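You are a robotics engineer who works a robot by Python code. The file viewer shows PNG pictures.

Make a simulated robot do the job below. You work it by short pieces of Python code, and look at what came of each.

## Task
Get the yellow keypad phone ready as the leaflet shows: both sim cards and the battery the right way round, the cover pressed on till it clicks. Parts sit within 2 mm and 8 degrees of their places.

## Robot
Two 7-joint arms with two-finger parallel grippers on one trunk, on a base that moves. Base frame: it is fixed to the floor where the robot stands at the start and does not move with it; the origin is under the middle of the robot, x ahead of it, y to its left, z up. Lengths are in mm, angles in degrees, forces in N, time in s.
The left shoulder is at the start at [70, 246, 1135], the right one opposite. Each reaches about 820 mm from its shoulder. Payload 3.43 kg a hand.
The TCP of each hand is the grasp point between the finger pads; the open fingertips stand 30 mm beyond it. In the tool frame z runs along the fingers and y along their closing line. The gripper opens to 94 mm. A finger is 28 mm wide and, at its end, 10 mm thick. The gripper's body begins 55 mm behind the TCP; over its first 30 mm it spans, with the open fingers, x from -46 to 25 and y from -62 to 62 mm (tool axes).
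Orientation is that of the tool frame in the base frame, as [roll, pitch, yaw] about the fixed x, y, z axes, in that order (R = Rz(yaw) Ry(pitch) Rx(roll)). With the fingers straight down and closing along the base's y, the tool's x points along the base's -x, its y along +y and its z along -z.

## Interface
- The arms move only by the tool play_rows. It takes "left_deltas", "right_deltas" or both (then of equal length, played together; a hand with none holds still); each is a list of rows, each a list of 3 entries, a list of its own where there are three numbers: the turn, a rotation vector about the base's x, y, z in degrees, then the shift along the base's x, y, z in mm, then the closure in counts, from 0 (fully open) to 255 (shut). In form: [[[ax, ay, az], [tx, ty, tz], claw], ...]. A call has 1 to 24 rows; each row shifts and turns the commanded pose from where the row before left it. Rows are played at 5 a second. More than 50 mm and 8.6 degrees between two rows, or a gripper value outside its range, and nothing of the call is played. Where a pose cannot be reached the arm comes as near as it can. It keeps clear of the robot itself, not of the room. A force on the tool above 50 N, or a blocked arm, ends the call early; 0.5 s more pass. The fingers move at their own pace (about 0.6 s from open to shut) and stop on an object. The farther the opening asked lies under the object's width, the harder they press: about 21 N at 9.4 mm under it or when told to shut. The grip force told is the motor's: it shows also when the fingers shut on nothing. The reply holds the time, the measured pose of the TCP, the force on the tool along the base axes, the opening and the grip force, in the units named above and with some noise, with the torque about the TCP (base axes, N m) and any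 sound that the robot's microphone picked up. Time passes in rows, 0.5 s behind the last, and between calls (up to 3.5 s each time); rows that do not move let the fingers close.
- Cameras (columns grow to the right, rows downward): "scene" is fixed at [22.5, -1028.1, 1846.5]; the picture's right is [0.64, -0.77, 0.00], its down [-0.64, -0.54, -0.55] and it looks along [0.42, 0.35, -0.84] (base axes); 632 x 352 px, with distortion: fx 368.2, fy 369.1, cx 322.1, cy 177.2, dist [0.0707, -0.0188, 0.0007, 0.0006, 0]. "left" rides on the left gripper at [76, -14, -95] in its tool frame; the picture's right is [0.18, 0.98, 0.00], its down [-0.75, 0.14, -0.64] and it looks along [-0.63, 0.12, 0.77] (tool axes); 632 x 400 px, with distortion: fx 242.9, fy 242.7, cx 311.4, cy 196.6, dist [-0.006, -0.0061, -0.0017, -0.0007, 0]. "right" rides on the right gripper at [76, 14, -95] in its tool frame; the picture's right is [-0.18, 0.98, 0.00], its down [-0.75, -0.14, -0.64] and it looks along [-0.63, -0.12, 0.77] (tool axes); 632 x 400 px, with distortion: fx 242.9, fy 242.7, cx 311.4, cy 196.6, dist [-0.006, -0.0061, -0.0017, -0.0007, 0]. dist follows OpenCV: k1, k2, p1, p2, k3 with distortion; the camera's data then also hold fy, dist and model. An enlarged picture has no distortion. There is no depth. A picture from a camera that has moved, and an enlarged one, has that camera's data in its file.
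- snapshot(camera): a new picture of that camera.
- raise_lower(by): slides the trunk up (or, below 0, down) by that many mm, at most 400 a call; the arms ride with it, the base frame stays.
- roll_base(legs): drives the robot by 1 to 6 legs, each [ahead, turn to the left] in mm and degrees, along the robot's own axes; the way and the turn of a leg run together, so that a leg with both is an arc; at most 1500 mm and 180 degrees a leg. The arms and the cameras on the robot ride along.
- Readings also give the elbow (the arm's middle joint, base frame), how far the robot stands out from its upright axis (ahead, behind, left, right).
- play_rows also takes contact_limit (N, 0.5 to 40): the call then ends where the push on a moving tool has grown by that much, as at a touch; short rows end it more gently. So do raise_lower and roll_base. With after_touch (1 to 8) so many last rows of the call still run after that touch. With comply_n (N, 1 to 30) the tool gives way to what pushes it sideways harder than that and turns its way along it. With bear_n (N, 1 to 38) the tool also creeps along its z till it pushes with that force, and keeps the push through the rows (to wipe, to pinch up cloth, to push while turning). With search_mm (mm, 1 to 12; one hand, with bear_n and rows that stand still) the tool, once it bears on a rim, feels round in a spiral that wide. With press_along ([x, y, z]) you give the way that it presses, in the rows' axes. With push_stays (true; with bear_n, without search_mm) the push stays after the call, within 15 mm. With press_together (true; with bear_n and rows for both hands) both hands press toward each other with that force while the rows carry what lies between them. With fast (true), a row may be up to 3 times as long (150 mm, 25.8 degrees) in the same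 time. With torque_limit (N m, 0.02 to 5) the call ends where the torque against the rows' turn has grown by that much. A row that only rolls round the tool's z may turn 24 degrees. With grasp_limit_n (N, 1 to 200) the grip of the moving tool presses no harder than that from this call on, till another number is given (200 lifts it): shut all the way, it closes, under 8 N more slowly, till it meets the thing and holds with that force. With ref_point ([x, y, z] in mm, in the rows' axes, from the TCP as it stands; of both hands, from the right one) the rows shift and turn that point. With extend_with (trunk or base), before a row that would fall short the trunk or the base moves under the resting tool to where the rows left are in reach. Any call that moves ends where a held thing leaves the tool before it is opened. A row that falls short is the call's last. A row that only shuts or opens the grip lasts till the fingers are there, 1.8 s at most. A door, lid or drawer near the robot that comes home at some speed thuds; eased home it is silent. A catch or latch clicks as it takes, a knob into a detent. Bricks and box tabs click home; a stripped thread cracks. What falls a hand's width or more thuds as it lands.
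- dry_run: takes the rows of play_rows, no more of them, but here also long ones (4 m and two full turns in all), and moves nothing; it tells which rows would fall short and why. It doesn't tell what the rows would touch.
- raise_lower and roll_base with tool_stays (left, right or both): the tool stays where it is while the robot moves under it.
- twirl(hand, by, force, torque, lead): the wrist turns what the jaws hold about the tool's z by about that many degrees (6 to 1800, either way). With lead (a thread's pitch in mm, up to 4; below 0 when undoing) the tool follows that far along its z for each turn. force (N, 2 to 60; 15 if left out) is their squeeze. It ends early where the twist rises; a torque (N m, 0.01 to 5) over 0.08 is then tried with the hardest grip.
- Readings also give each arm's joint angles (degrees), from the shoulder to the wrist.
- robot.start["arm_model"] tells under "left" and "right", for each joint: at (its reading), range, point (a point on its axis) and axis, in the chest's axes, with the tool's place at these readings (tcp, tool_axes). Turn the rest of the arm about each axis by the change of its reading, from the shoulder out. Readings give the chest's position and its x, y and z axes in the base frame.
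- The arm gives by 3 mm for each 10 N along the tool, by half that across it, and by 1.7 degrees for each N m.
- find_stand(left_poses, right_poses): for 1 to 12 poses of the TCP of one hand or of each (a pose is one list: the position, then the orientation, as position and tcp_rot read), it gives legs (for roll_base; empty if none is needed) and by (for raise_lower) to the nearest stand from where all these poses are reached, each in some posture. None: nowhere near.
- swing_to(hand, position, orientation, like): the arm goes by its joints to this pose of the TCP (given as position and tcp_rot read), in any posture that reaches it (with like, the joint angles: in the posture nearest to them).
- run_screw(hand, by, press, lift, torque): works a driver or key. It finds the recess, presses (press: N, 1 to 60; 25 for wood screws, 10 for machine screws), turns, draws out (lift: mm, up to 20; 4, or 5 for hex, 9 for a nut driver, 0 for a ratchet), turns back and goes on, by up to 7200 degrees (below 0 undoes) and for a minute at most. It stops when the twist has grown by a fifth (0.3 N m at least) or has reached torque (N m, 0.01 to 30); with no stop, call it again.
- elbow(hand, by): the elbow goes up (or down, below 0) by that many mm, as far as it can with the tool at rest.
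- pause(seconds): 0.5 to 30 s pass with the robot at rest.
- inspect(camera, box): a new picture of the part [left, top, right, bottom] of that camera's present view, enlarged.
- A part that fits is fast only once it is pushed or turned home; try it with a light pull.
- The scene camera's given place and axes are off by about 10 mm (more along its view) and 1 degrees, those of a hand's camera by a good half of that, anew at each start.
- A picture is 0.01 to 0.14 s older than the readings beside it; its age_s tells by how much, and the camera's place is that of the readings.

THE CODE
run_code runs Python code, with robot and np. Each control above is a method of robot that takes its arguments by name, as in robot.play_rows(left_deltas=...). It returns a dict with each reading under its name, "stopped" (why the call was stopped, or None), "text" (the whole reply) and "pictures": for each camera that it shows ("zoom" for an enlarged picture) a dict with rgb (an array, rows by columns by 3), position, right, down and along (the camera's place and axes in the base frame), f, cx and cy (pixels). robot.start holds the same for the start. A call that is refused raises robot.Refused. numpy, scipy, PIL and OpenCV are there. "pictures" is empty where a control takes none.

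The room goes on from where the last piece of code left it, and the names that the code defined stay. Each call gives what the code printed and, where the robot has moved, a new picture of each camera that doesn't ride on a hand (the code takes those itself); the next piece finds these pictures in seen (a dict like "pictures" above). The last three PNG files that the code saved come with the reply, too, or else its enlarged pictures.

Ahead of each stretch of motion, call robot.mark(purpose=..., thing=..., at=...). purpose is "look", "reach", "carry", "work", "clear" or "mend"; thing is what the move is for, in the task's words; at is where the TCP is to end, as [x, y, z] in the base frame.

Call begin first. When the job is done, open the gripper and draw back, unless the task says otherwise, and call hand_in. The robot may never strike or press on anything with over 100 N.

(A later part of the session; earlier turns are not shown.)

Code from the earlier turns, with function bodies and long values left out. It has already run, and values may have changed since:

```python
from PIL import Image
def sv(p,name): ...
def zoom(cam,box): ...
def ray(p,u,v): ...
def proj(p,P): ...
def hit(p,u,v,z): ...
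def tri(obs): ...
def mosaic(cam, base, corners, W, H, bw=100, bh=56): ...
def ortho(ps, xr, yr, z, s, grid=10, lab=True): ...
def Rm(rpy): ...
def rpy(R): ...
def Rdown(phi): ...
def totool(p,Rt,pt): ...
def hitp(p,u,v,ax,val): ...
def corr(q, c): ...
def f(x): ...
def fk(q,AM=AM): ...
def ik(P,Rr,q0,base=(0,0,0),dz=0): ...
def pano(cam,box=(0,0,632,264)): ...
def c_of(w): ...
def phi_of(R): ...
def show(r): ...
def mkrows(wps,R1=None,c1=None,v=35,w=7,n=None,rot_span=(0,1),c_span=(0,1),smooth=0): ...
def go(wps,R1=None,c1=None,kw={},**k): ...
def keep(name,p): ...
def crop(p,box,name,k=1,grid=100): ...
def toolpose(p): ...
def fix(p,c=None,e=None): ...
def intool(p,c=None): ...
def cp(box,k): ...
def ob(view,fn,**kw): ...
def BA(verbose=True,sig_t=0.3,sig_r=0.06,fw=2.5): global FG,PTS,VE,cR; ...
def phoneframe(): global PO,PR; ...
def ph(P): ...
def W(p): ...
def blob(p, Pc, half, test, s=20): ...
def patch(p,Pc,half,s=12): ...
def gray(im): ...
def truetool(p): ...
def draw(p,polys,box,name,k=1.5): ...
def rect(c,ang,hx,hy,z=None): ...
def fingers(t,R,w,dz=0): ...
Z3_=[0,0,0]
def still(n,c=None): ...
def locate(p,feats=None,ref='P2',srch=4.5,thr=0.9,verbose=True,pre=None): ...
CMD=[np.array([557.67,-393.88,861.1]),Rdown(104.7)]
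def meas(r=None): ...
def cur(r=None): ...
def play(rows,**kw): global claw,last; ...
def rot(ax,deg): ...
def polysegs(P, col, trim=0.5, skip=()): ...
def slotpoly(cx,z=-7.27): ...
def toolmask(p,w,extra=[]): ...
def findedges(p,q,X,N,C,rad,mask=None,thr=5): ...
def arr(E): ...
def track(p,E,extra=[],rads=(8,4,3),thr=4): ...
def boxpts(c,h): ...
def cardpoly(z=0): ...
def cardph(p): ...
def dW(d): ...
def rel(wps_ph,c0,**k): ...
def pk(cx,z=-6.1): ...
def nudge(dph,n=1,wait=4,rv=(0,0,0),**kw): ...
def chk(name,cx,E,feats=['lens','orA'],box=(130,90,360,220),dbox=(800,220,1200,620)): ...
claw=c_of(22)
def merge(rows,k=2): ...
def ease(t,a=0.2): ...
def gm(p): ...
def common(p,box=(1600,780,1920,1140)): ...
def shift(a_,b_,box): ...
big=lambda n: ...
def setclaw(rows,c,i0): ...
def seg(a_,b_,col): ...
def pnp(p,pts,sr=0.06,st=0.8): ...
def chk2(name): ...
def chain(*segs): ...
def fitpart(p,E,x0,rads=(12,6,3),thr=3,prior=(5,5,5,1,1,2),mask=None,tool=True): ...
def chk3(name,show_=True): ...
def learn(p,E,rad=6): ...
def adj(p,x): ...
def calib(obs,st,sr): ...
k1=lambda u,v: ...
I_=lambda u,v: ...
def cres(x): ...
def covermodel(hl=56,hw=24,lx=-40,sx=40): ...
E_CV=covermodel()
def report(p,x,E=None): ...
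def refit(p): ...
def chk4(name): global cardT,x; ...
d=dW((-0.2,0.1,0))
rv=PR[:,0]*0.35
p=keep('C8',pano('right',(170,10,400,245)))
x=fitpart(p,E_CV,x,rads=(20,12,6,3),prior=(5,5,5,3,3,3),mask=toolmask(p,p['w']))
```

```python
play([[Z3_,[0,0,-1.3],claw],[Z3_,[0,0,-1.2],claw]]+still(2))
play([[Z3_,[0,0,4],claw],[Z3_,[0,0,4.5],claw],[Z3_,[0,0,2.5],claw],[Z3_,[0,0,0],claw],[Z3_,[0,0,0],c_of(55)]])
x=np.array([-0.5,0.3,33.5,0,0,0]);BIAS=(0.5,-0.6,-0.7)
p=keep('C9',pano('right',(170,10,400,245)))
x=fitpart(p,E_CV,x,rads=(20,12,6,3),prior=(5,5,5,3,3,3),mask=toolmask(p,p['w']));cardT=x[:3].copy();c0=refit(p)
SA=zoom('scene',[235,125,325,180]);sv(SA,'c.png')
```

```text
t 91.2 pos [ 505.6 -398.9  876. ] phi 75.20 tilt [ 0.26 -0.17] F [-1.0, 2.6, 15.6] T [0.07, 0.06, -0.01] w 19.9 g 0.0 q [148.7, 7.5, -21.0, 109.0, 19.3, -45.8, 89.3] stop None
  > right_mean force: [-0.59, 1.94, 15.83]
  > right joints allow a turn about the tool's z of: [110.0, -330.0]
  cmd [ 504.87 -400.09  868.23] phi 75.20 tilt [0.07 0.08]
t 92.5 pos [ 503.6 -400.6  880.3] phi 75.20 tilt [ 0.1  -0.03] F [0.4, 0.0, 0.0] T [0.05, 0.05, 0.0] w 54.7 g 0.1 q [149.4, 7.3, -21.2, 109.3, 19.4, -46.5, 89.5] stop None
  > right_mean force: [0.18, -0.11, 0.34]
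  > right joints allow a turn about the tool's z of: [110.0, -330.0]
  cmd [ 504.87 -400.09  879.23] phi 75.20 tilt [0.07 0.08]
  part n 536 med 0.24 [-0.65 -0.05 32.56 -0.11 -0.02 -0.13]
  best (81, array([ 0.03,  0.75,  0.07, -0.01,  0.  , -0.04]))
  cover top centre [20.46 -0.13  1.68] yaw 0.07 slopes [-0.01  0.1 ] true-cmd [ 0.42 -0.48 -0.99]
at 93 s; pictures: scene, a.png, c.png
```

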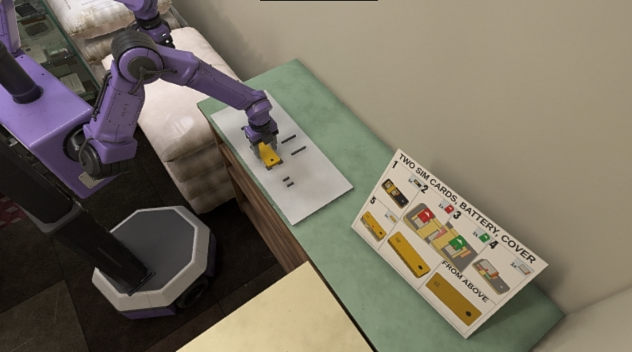

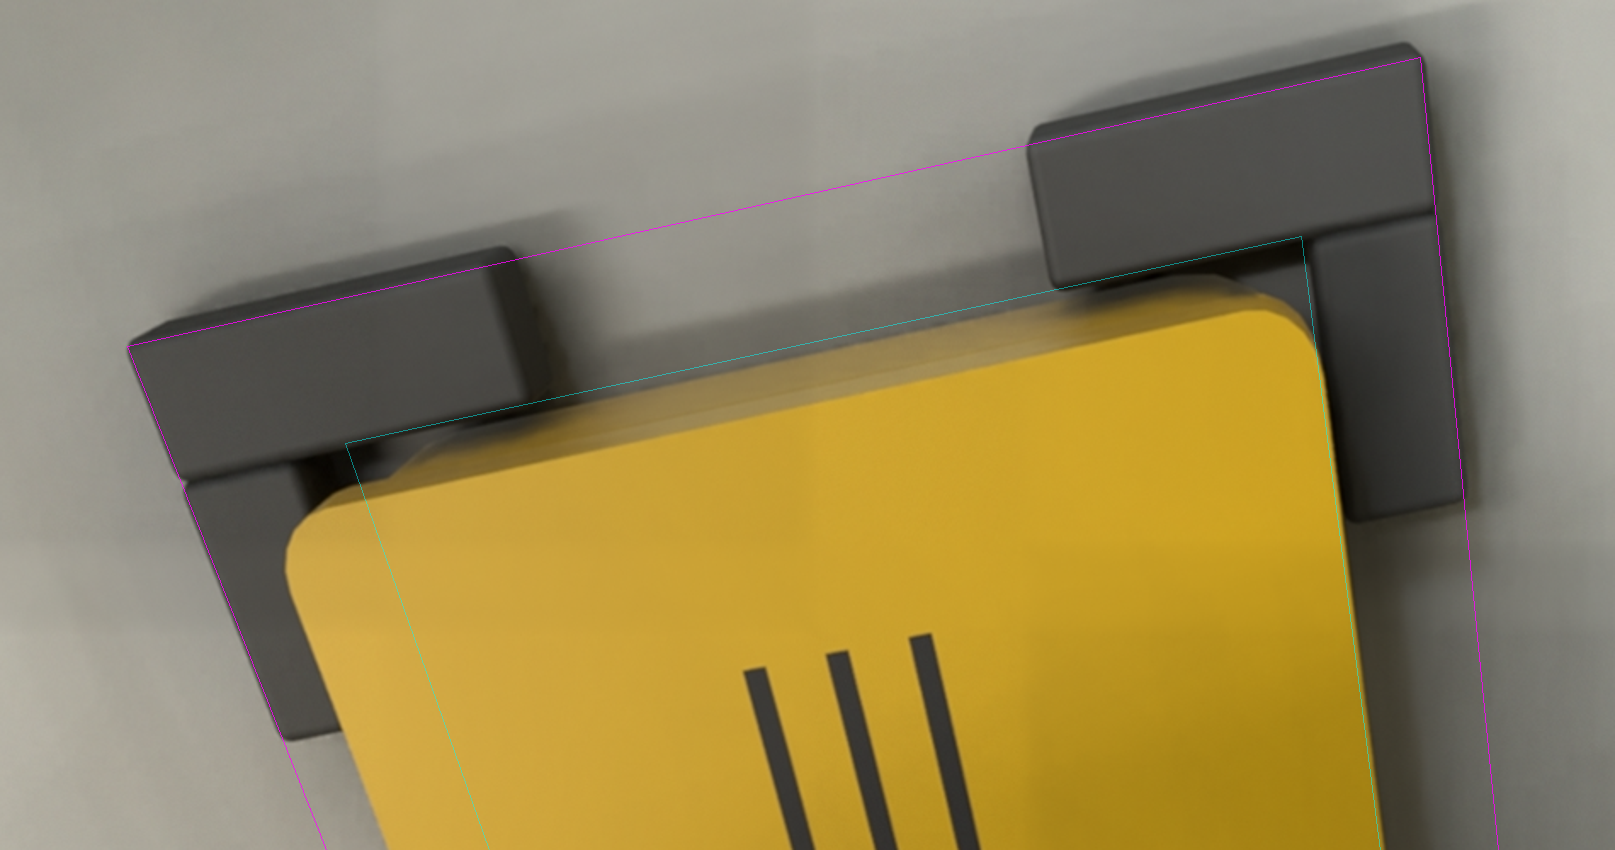

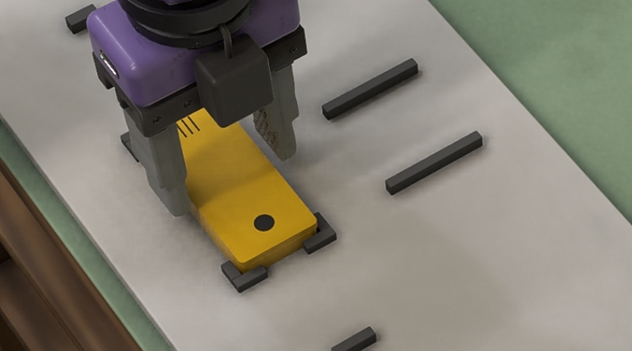

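```python
robot.mark(purpose='work',thing='cover',at=[float(v) for v in CMD[0]+[0,0,-2.8]])
play([[Z3_,[0,0,-3.0],claw],[Z3_,[0,0,-2.3],claw]]+still(1)+still(3,255)+[[Z3_,[0,0,1.2],255],[Z3_,[0,0,1.3],255]]+still(4,255),grasp_limit_n=7.5)
x=np.array([-0.6,0.1,27.3,0,0,0])
p=keep('C10',pano('right',(170,10,400,245)))
x=fitpart(p,E_CV,x,rads=(20,12,6,3),prior=(5,5,5,3,3,3),mask=toolmask(p,p['w']));cardT=x[:3].copy();c0=refit(p)
SB=zoom('scene',[235,125,325,180])
Image.fromarray(np.concatenate([SA['rgb'][90:310,110:350],SB['rgb'][90:310,110:350]],1)).resize((1440,660),Image.BICUBIC).save('c.png')
```

```text
t 95.6 pos [ 504.3 -401.   875.7] phi 75.20 tilt [-0.03 -0.1 ] F [-0.1, 0.6, -0.6] T [0.01, -0.04, 0.0] w 47.7 g 6.0 q [149.0, 7.4, -21.1, 109.2, 19.4, -46.0, 89.3] stop None
  > right_mean force: [-0.07, -0.03, -0.58]
  > right joints allow a turn about the tool's z of: [110.0, -330.0]
  cmd [ 504.87 -400.09  876.43] phi 75.20 tilt [0.07 0.08]
  part n 400 med 0.02 [ 0.5   0.14 27.27 -0.14 -0.02 -0.08]
  best (81, array([-0.56, -0.21,  0.33, -0.02,  0.01,  0.11]))
  cover top centre [19.58  0.19  3.43] yaw -0.00 slopes [0.08 0.02] true-cmd [ 0.74 -0.31 -1.74]
at 96 s; pictures: scene, a.png, c.png
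```

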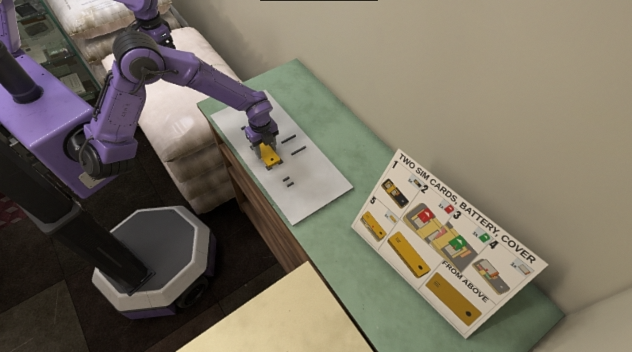

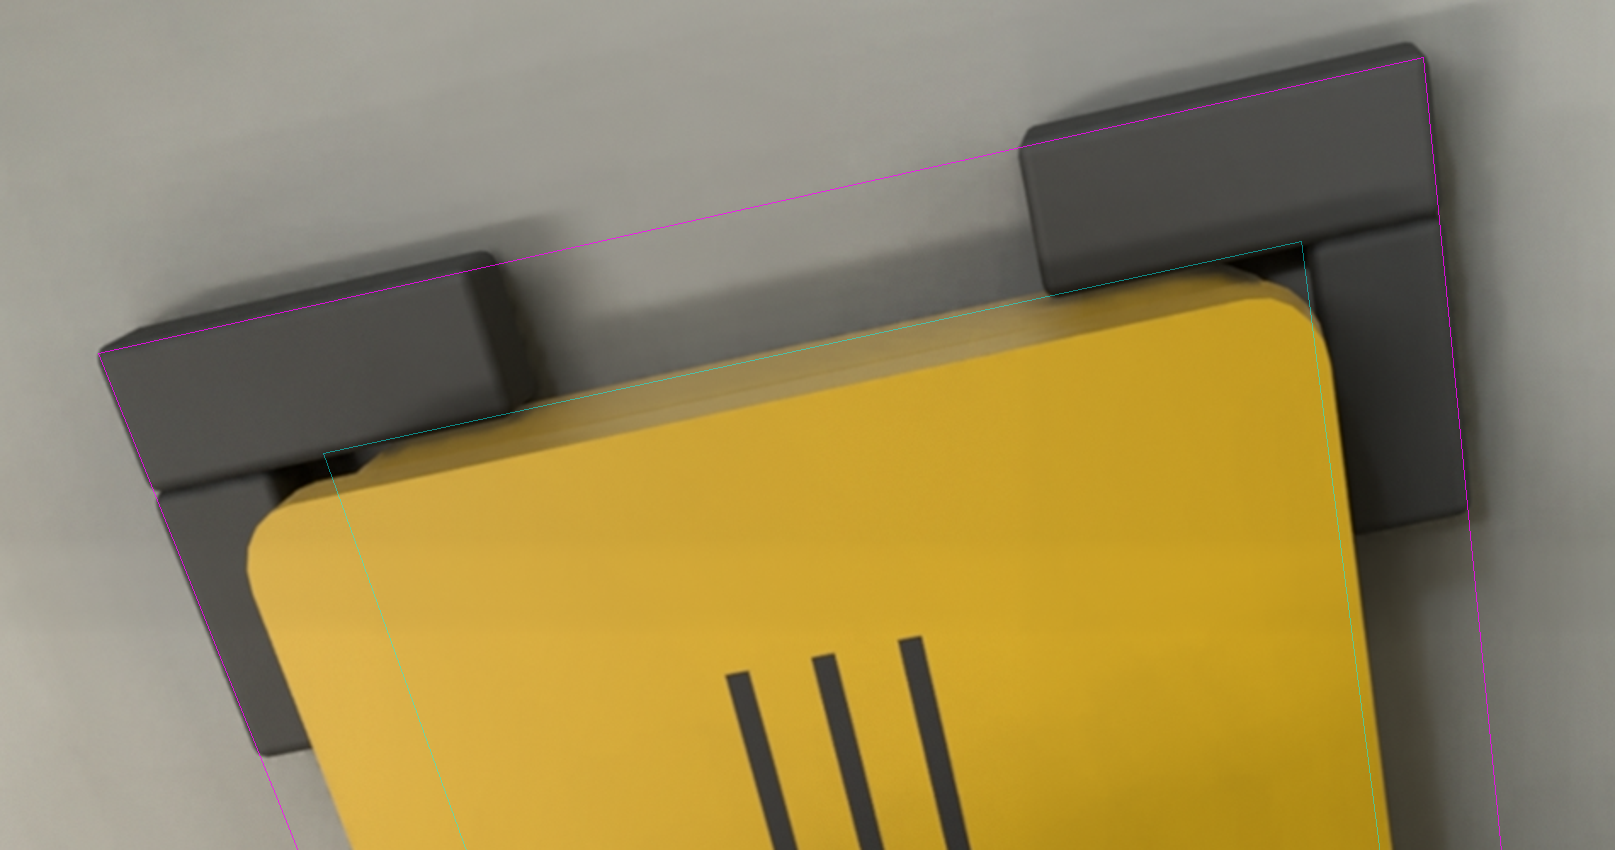

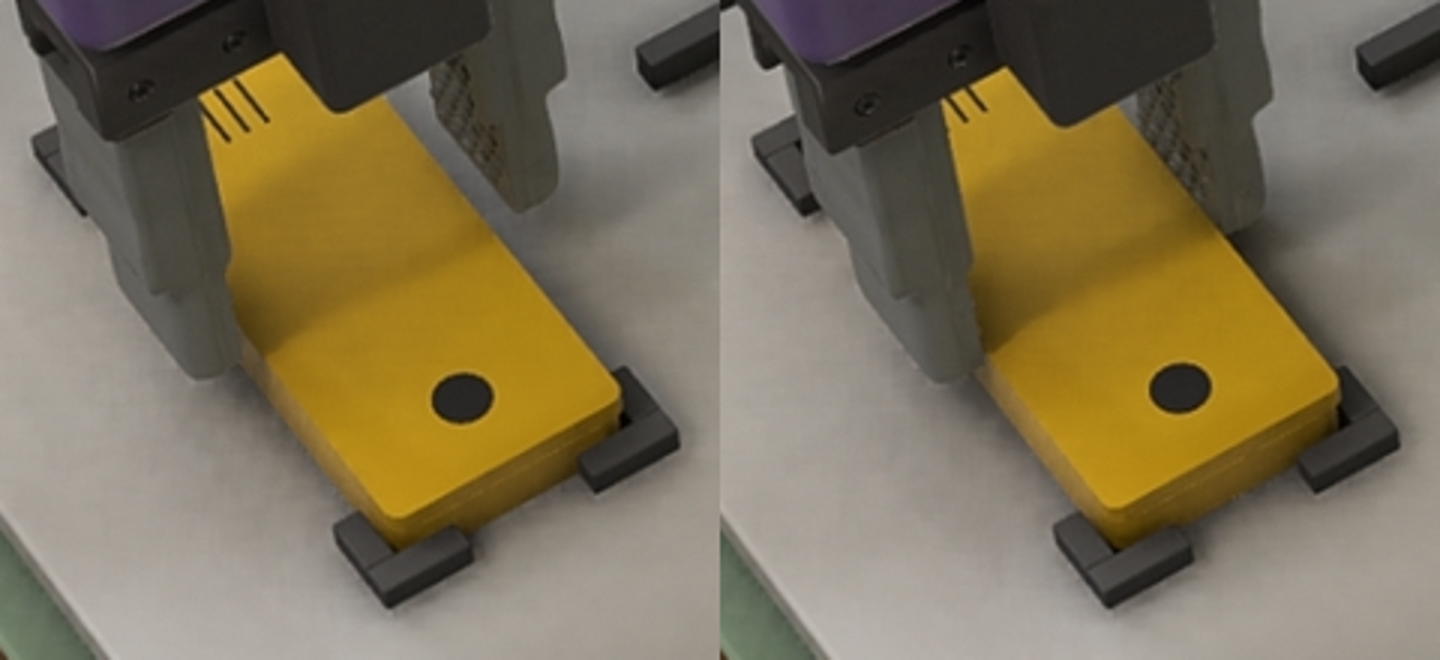

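```python
d=dW((0.3,-0.1,0))
play([[Z3_,[float(d[0]),float(d[1]),-1.3],255],[Z3_,[0,0,-1.3],255]]+still(2,255))
p0=CMD[0].copy();tg=p0+[-35,0,130]
robot.mark(purpose='clear',thing='cover',at=[float(v) for v in tg])
play(still(1,c_of(62))+setclaw(mkrows([p0+[0,0,50],tg],n=8,smooth=2),0,0),grasp_limit_n=200)
sv(zoom('scene',[235,125,325,180]),'a.png')
p=pano('right',(180,0,400,130));sv(p,'b.png')
```

```text
t 96.6 pos [ 505.  -399.7  874.4] phi 75.20 tilt [-0.03 -0.1 ] F [-0.4, 0.3, 0.1] T [0.01, 0.0, 0.0] w 47.7 g 6.0 q [148.7, 7.5, -21.1, 109.3, 19.4, -45.7, 89.1] stop None
  > right_mean force: [0.25, -0.34, -0.07]
  > right joints allow a turn about the tool's z of: [110.0, -330.0]
  cmd [ 504.7  -400.36  873.83] phi 75.20 tilt [0.07 0.08]
t 99.2 pos [ 469.9 -401.4 1001.9] phi 75.20 tilt [-0.03 -0.1 ] F [0.7, 0.4, -0.2] T [0.0, 0.0, 0.0] w 93.4 g 0.0 q [168.7, 2.0, -25.2, 112.6, 21.7, -66.1, 95.7] stop None
  > right joints allow a turn about the tool's z of: [90.0, -270.0]
  cmd [ 469.7  -400.36 1003.83] phi 75.20 tilt [0.07 0.08]
at 99 s; pictures: scene, a.png, b.png
```

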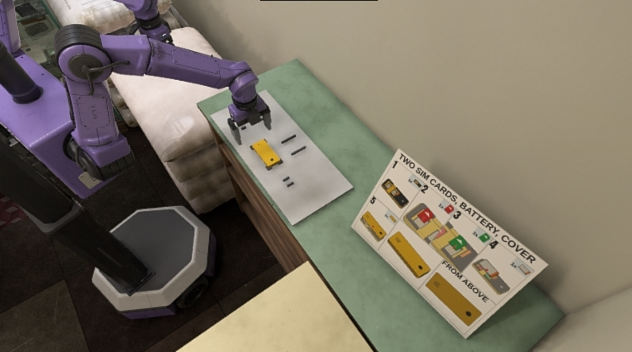

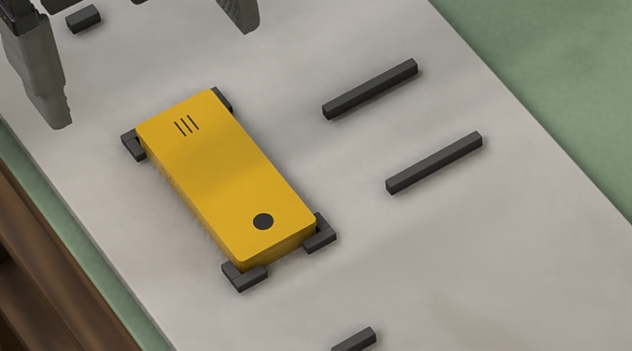

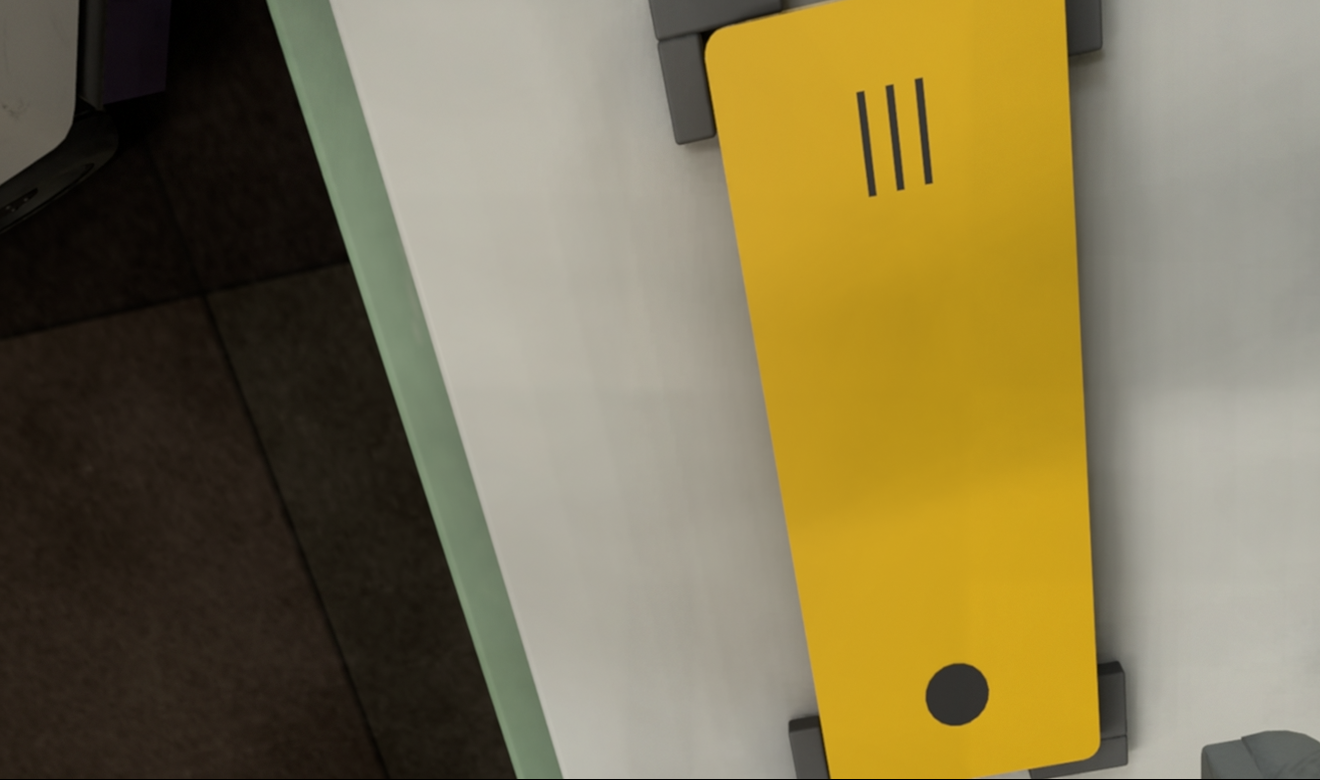

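Request:
hand_in()

```text
Handed in.
```

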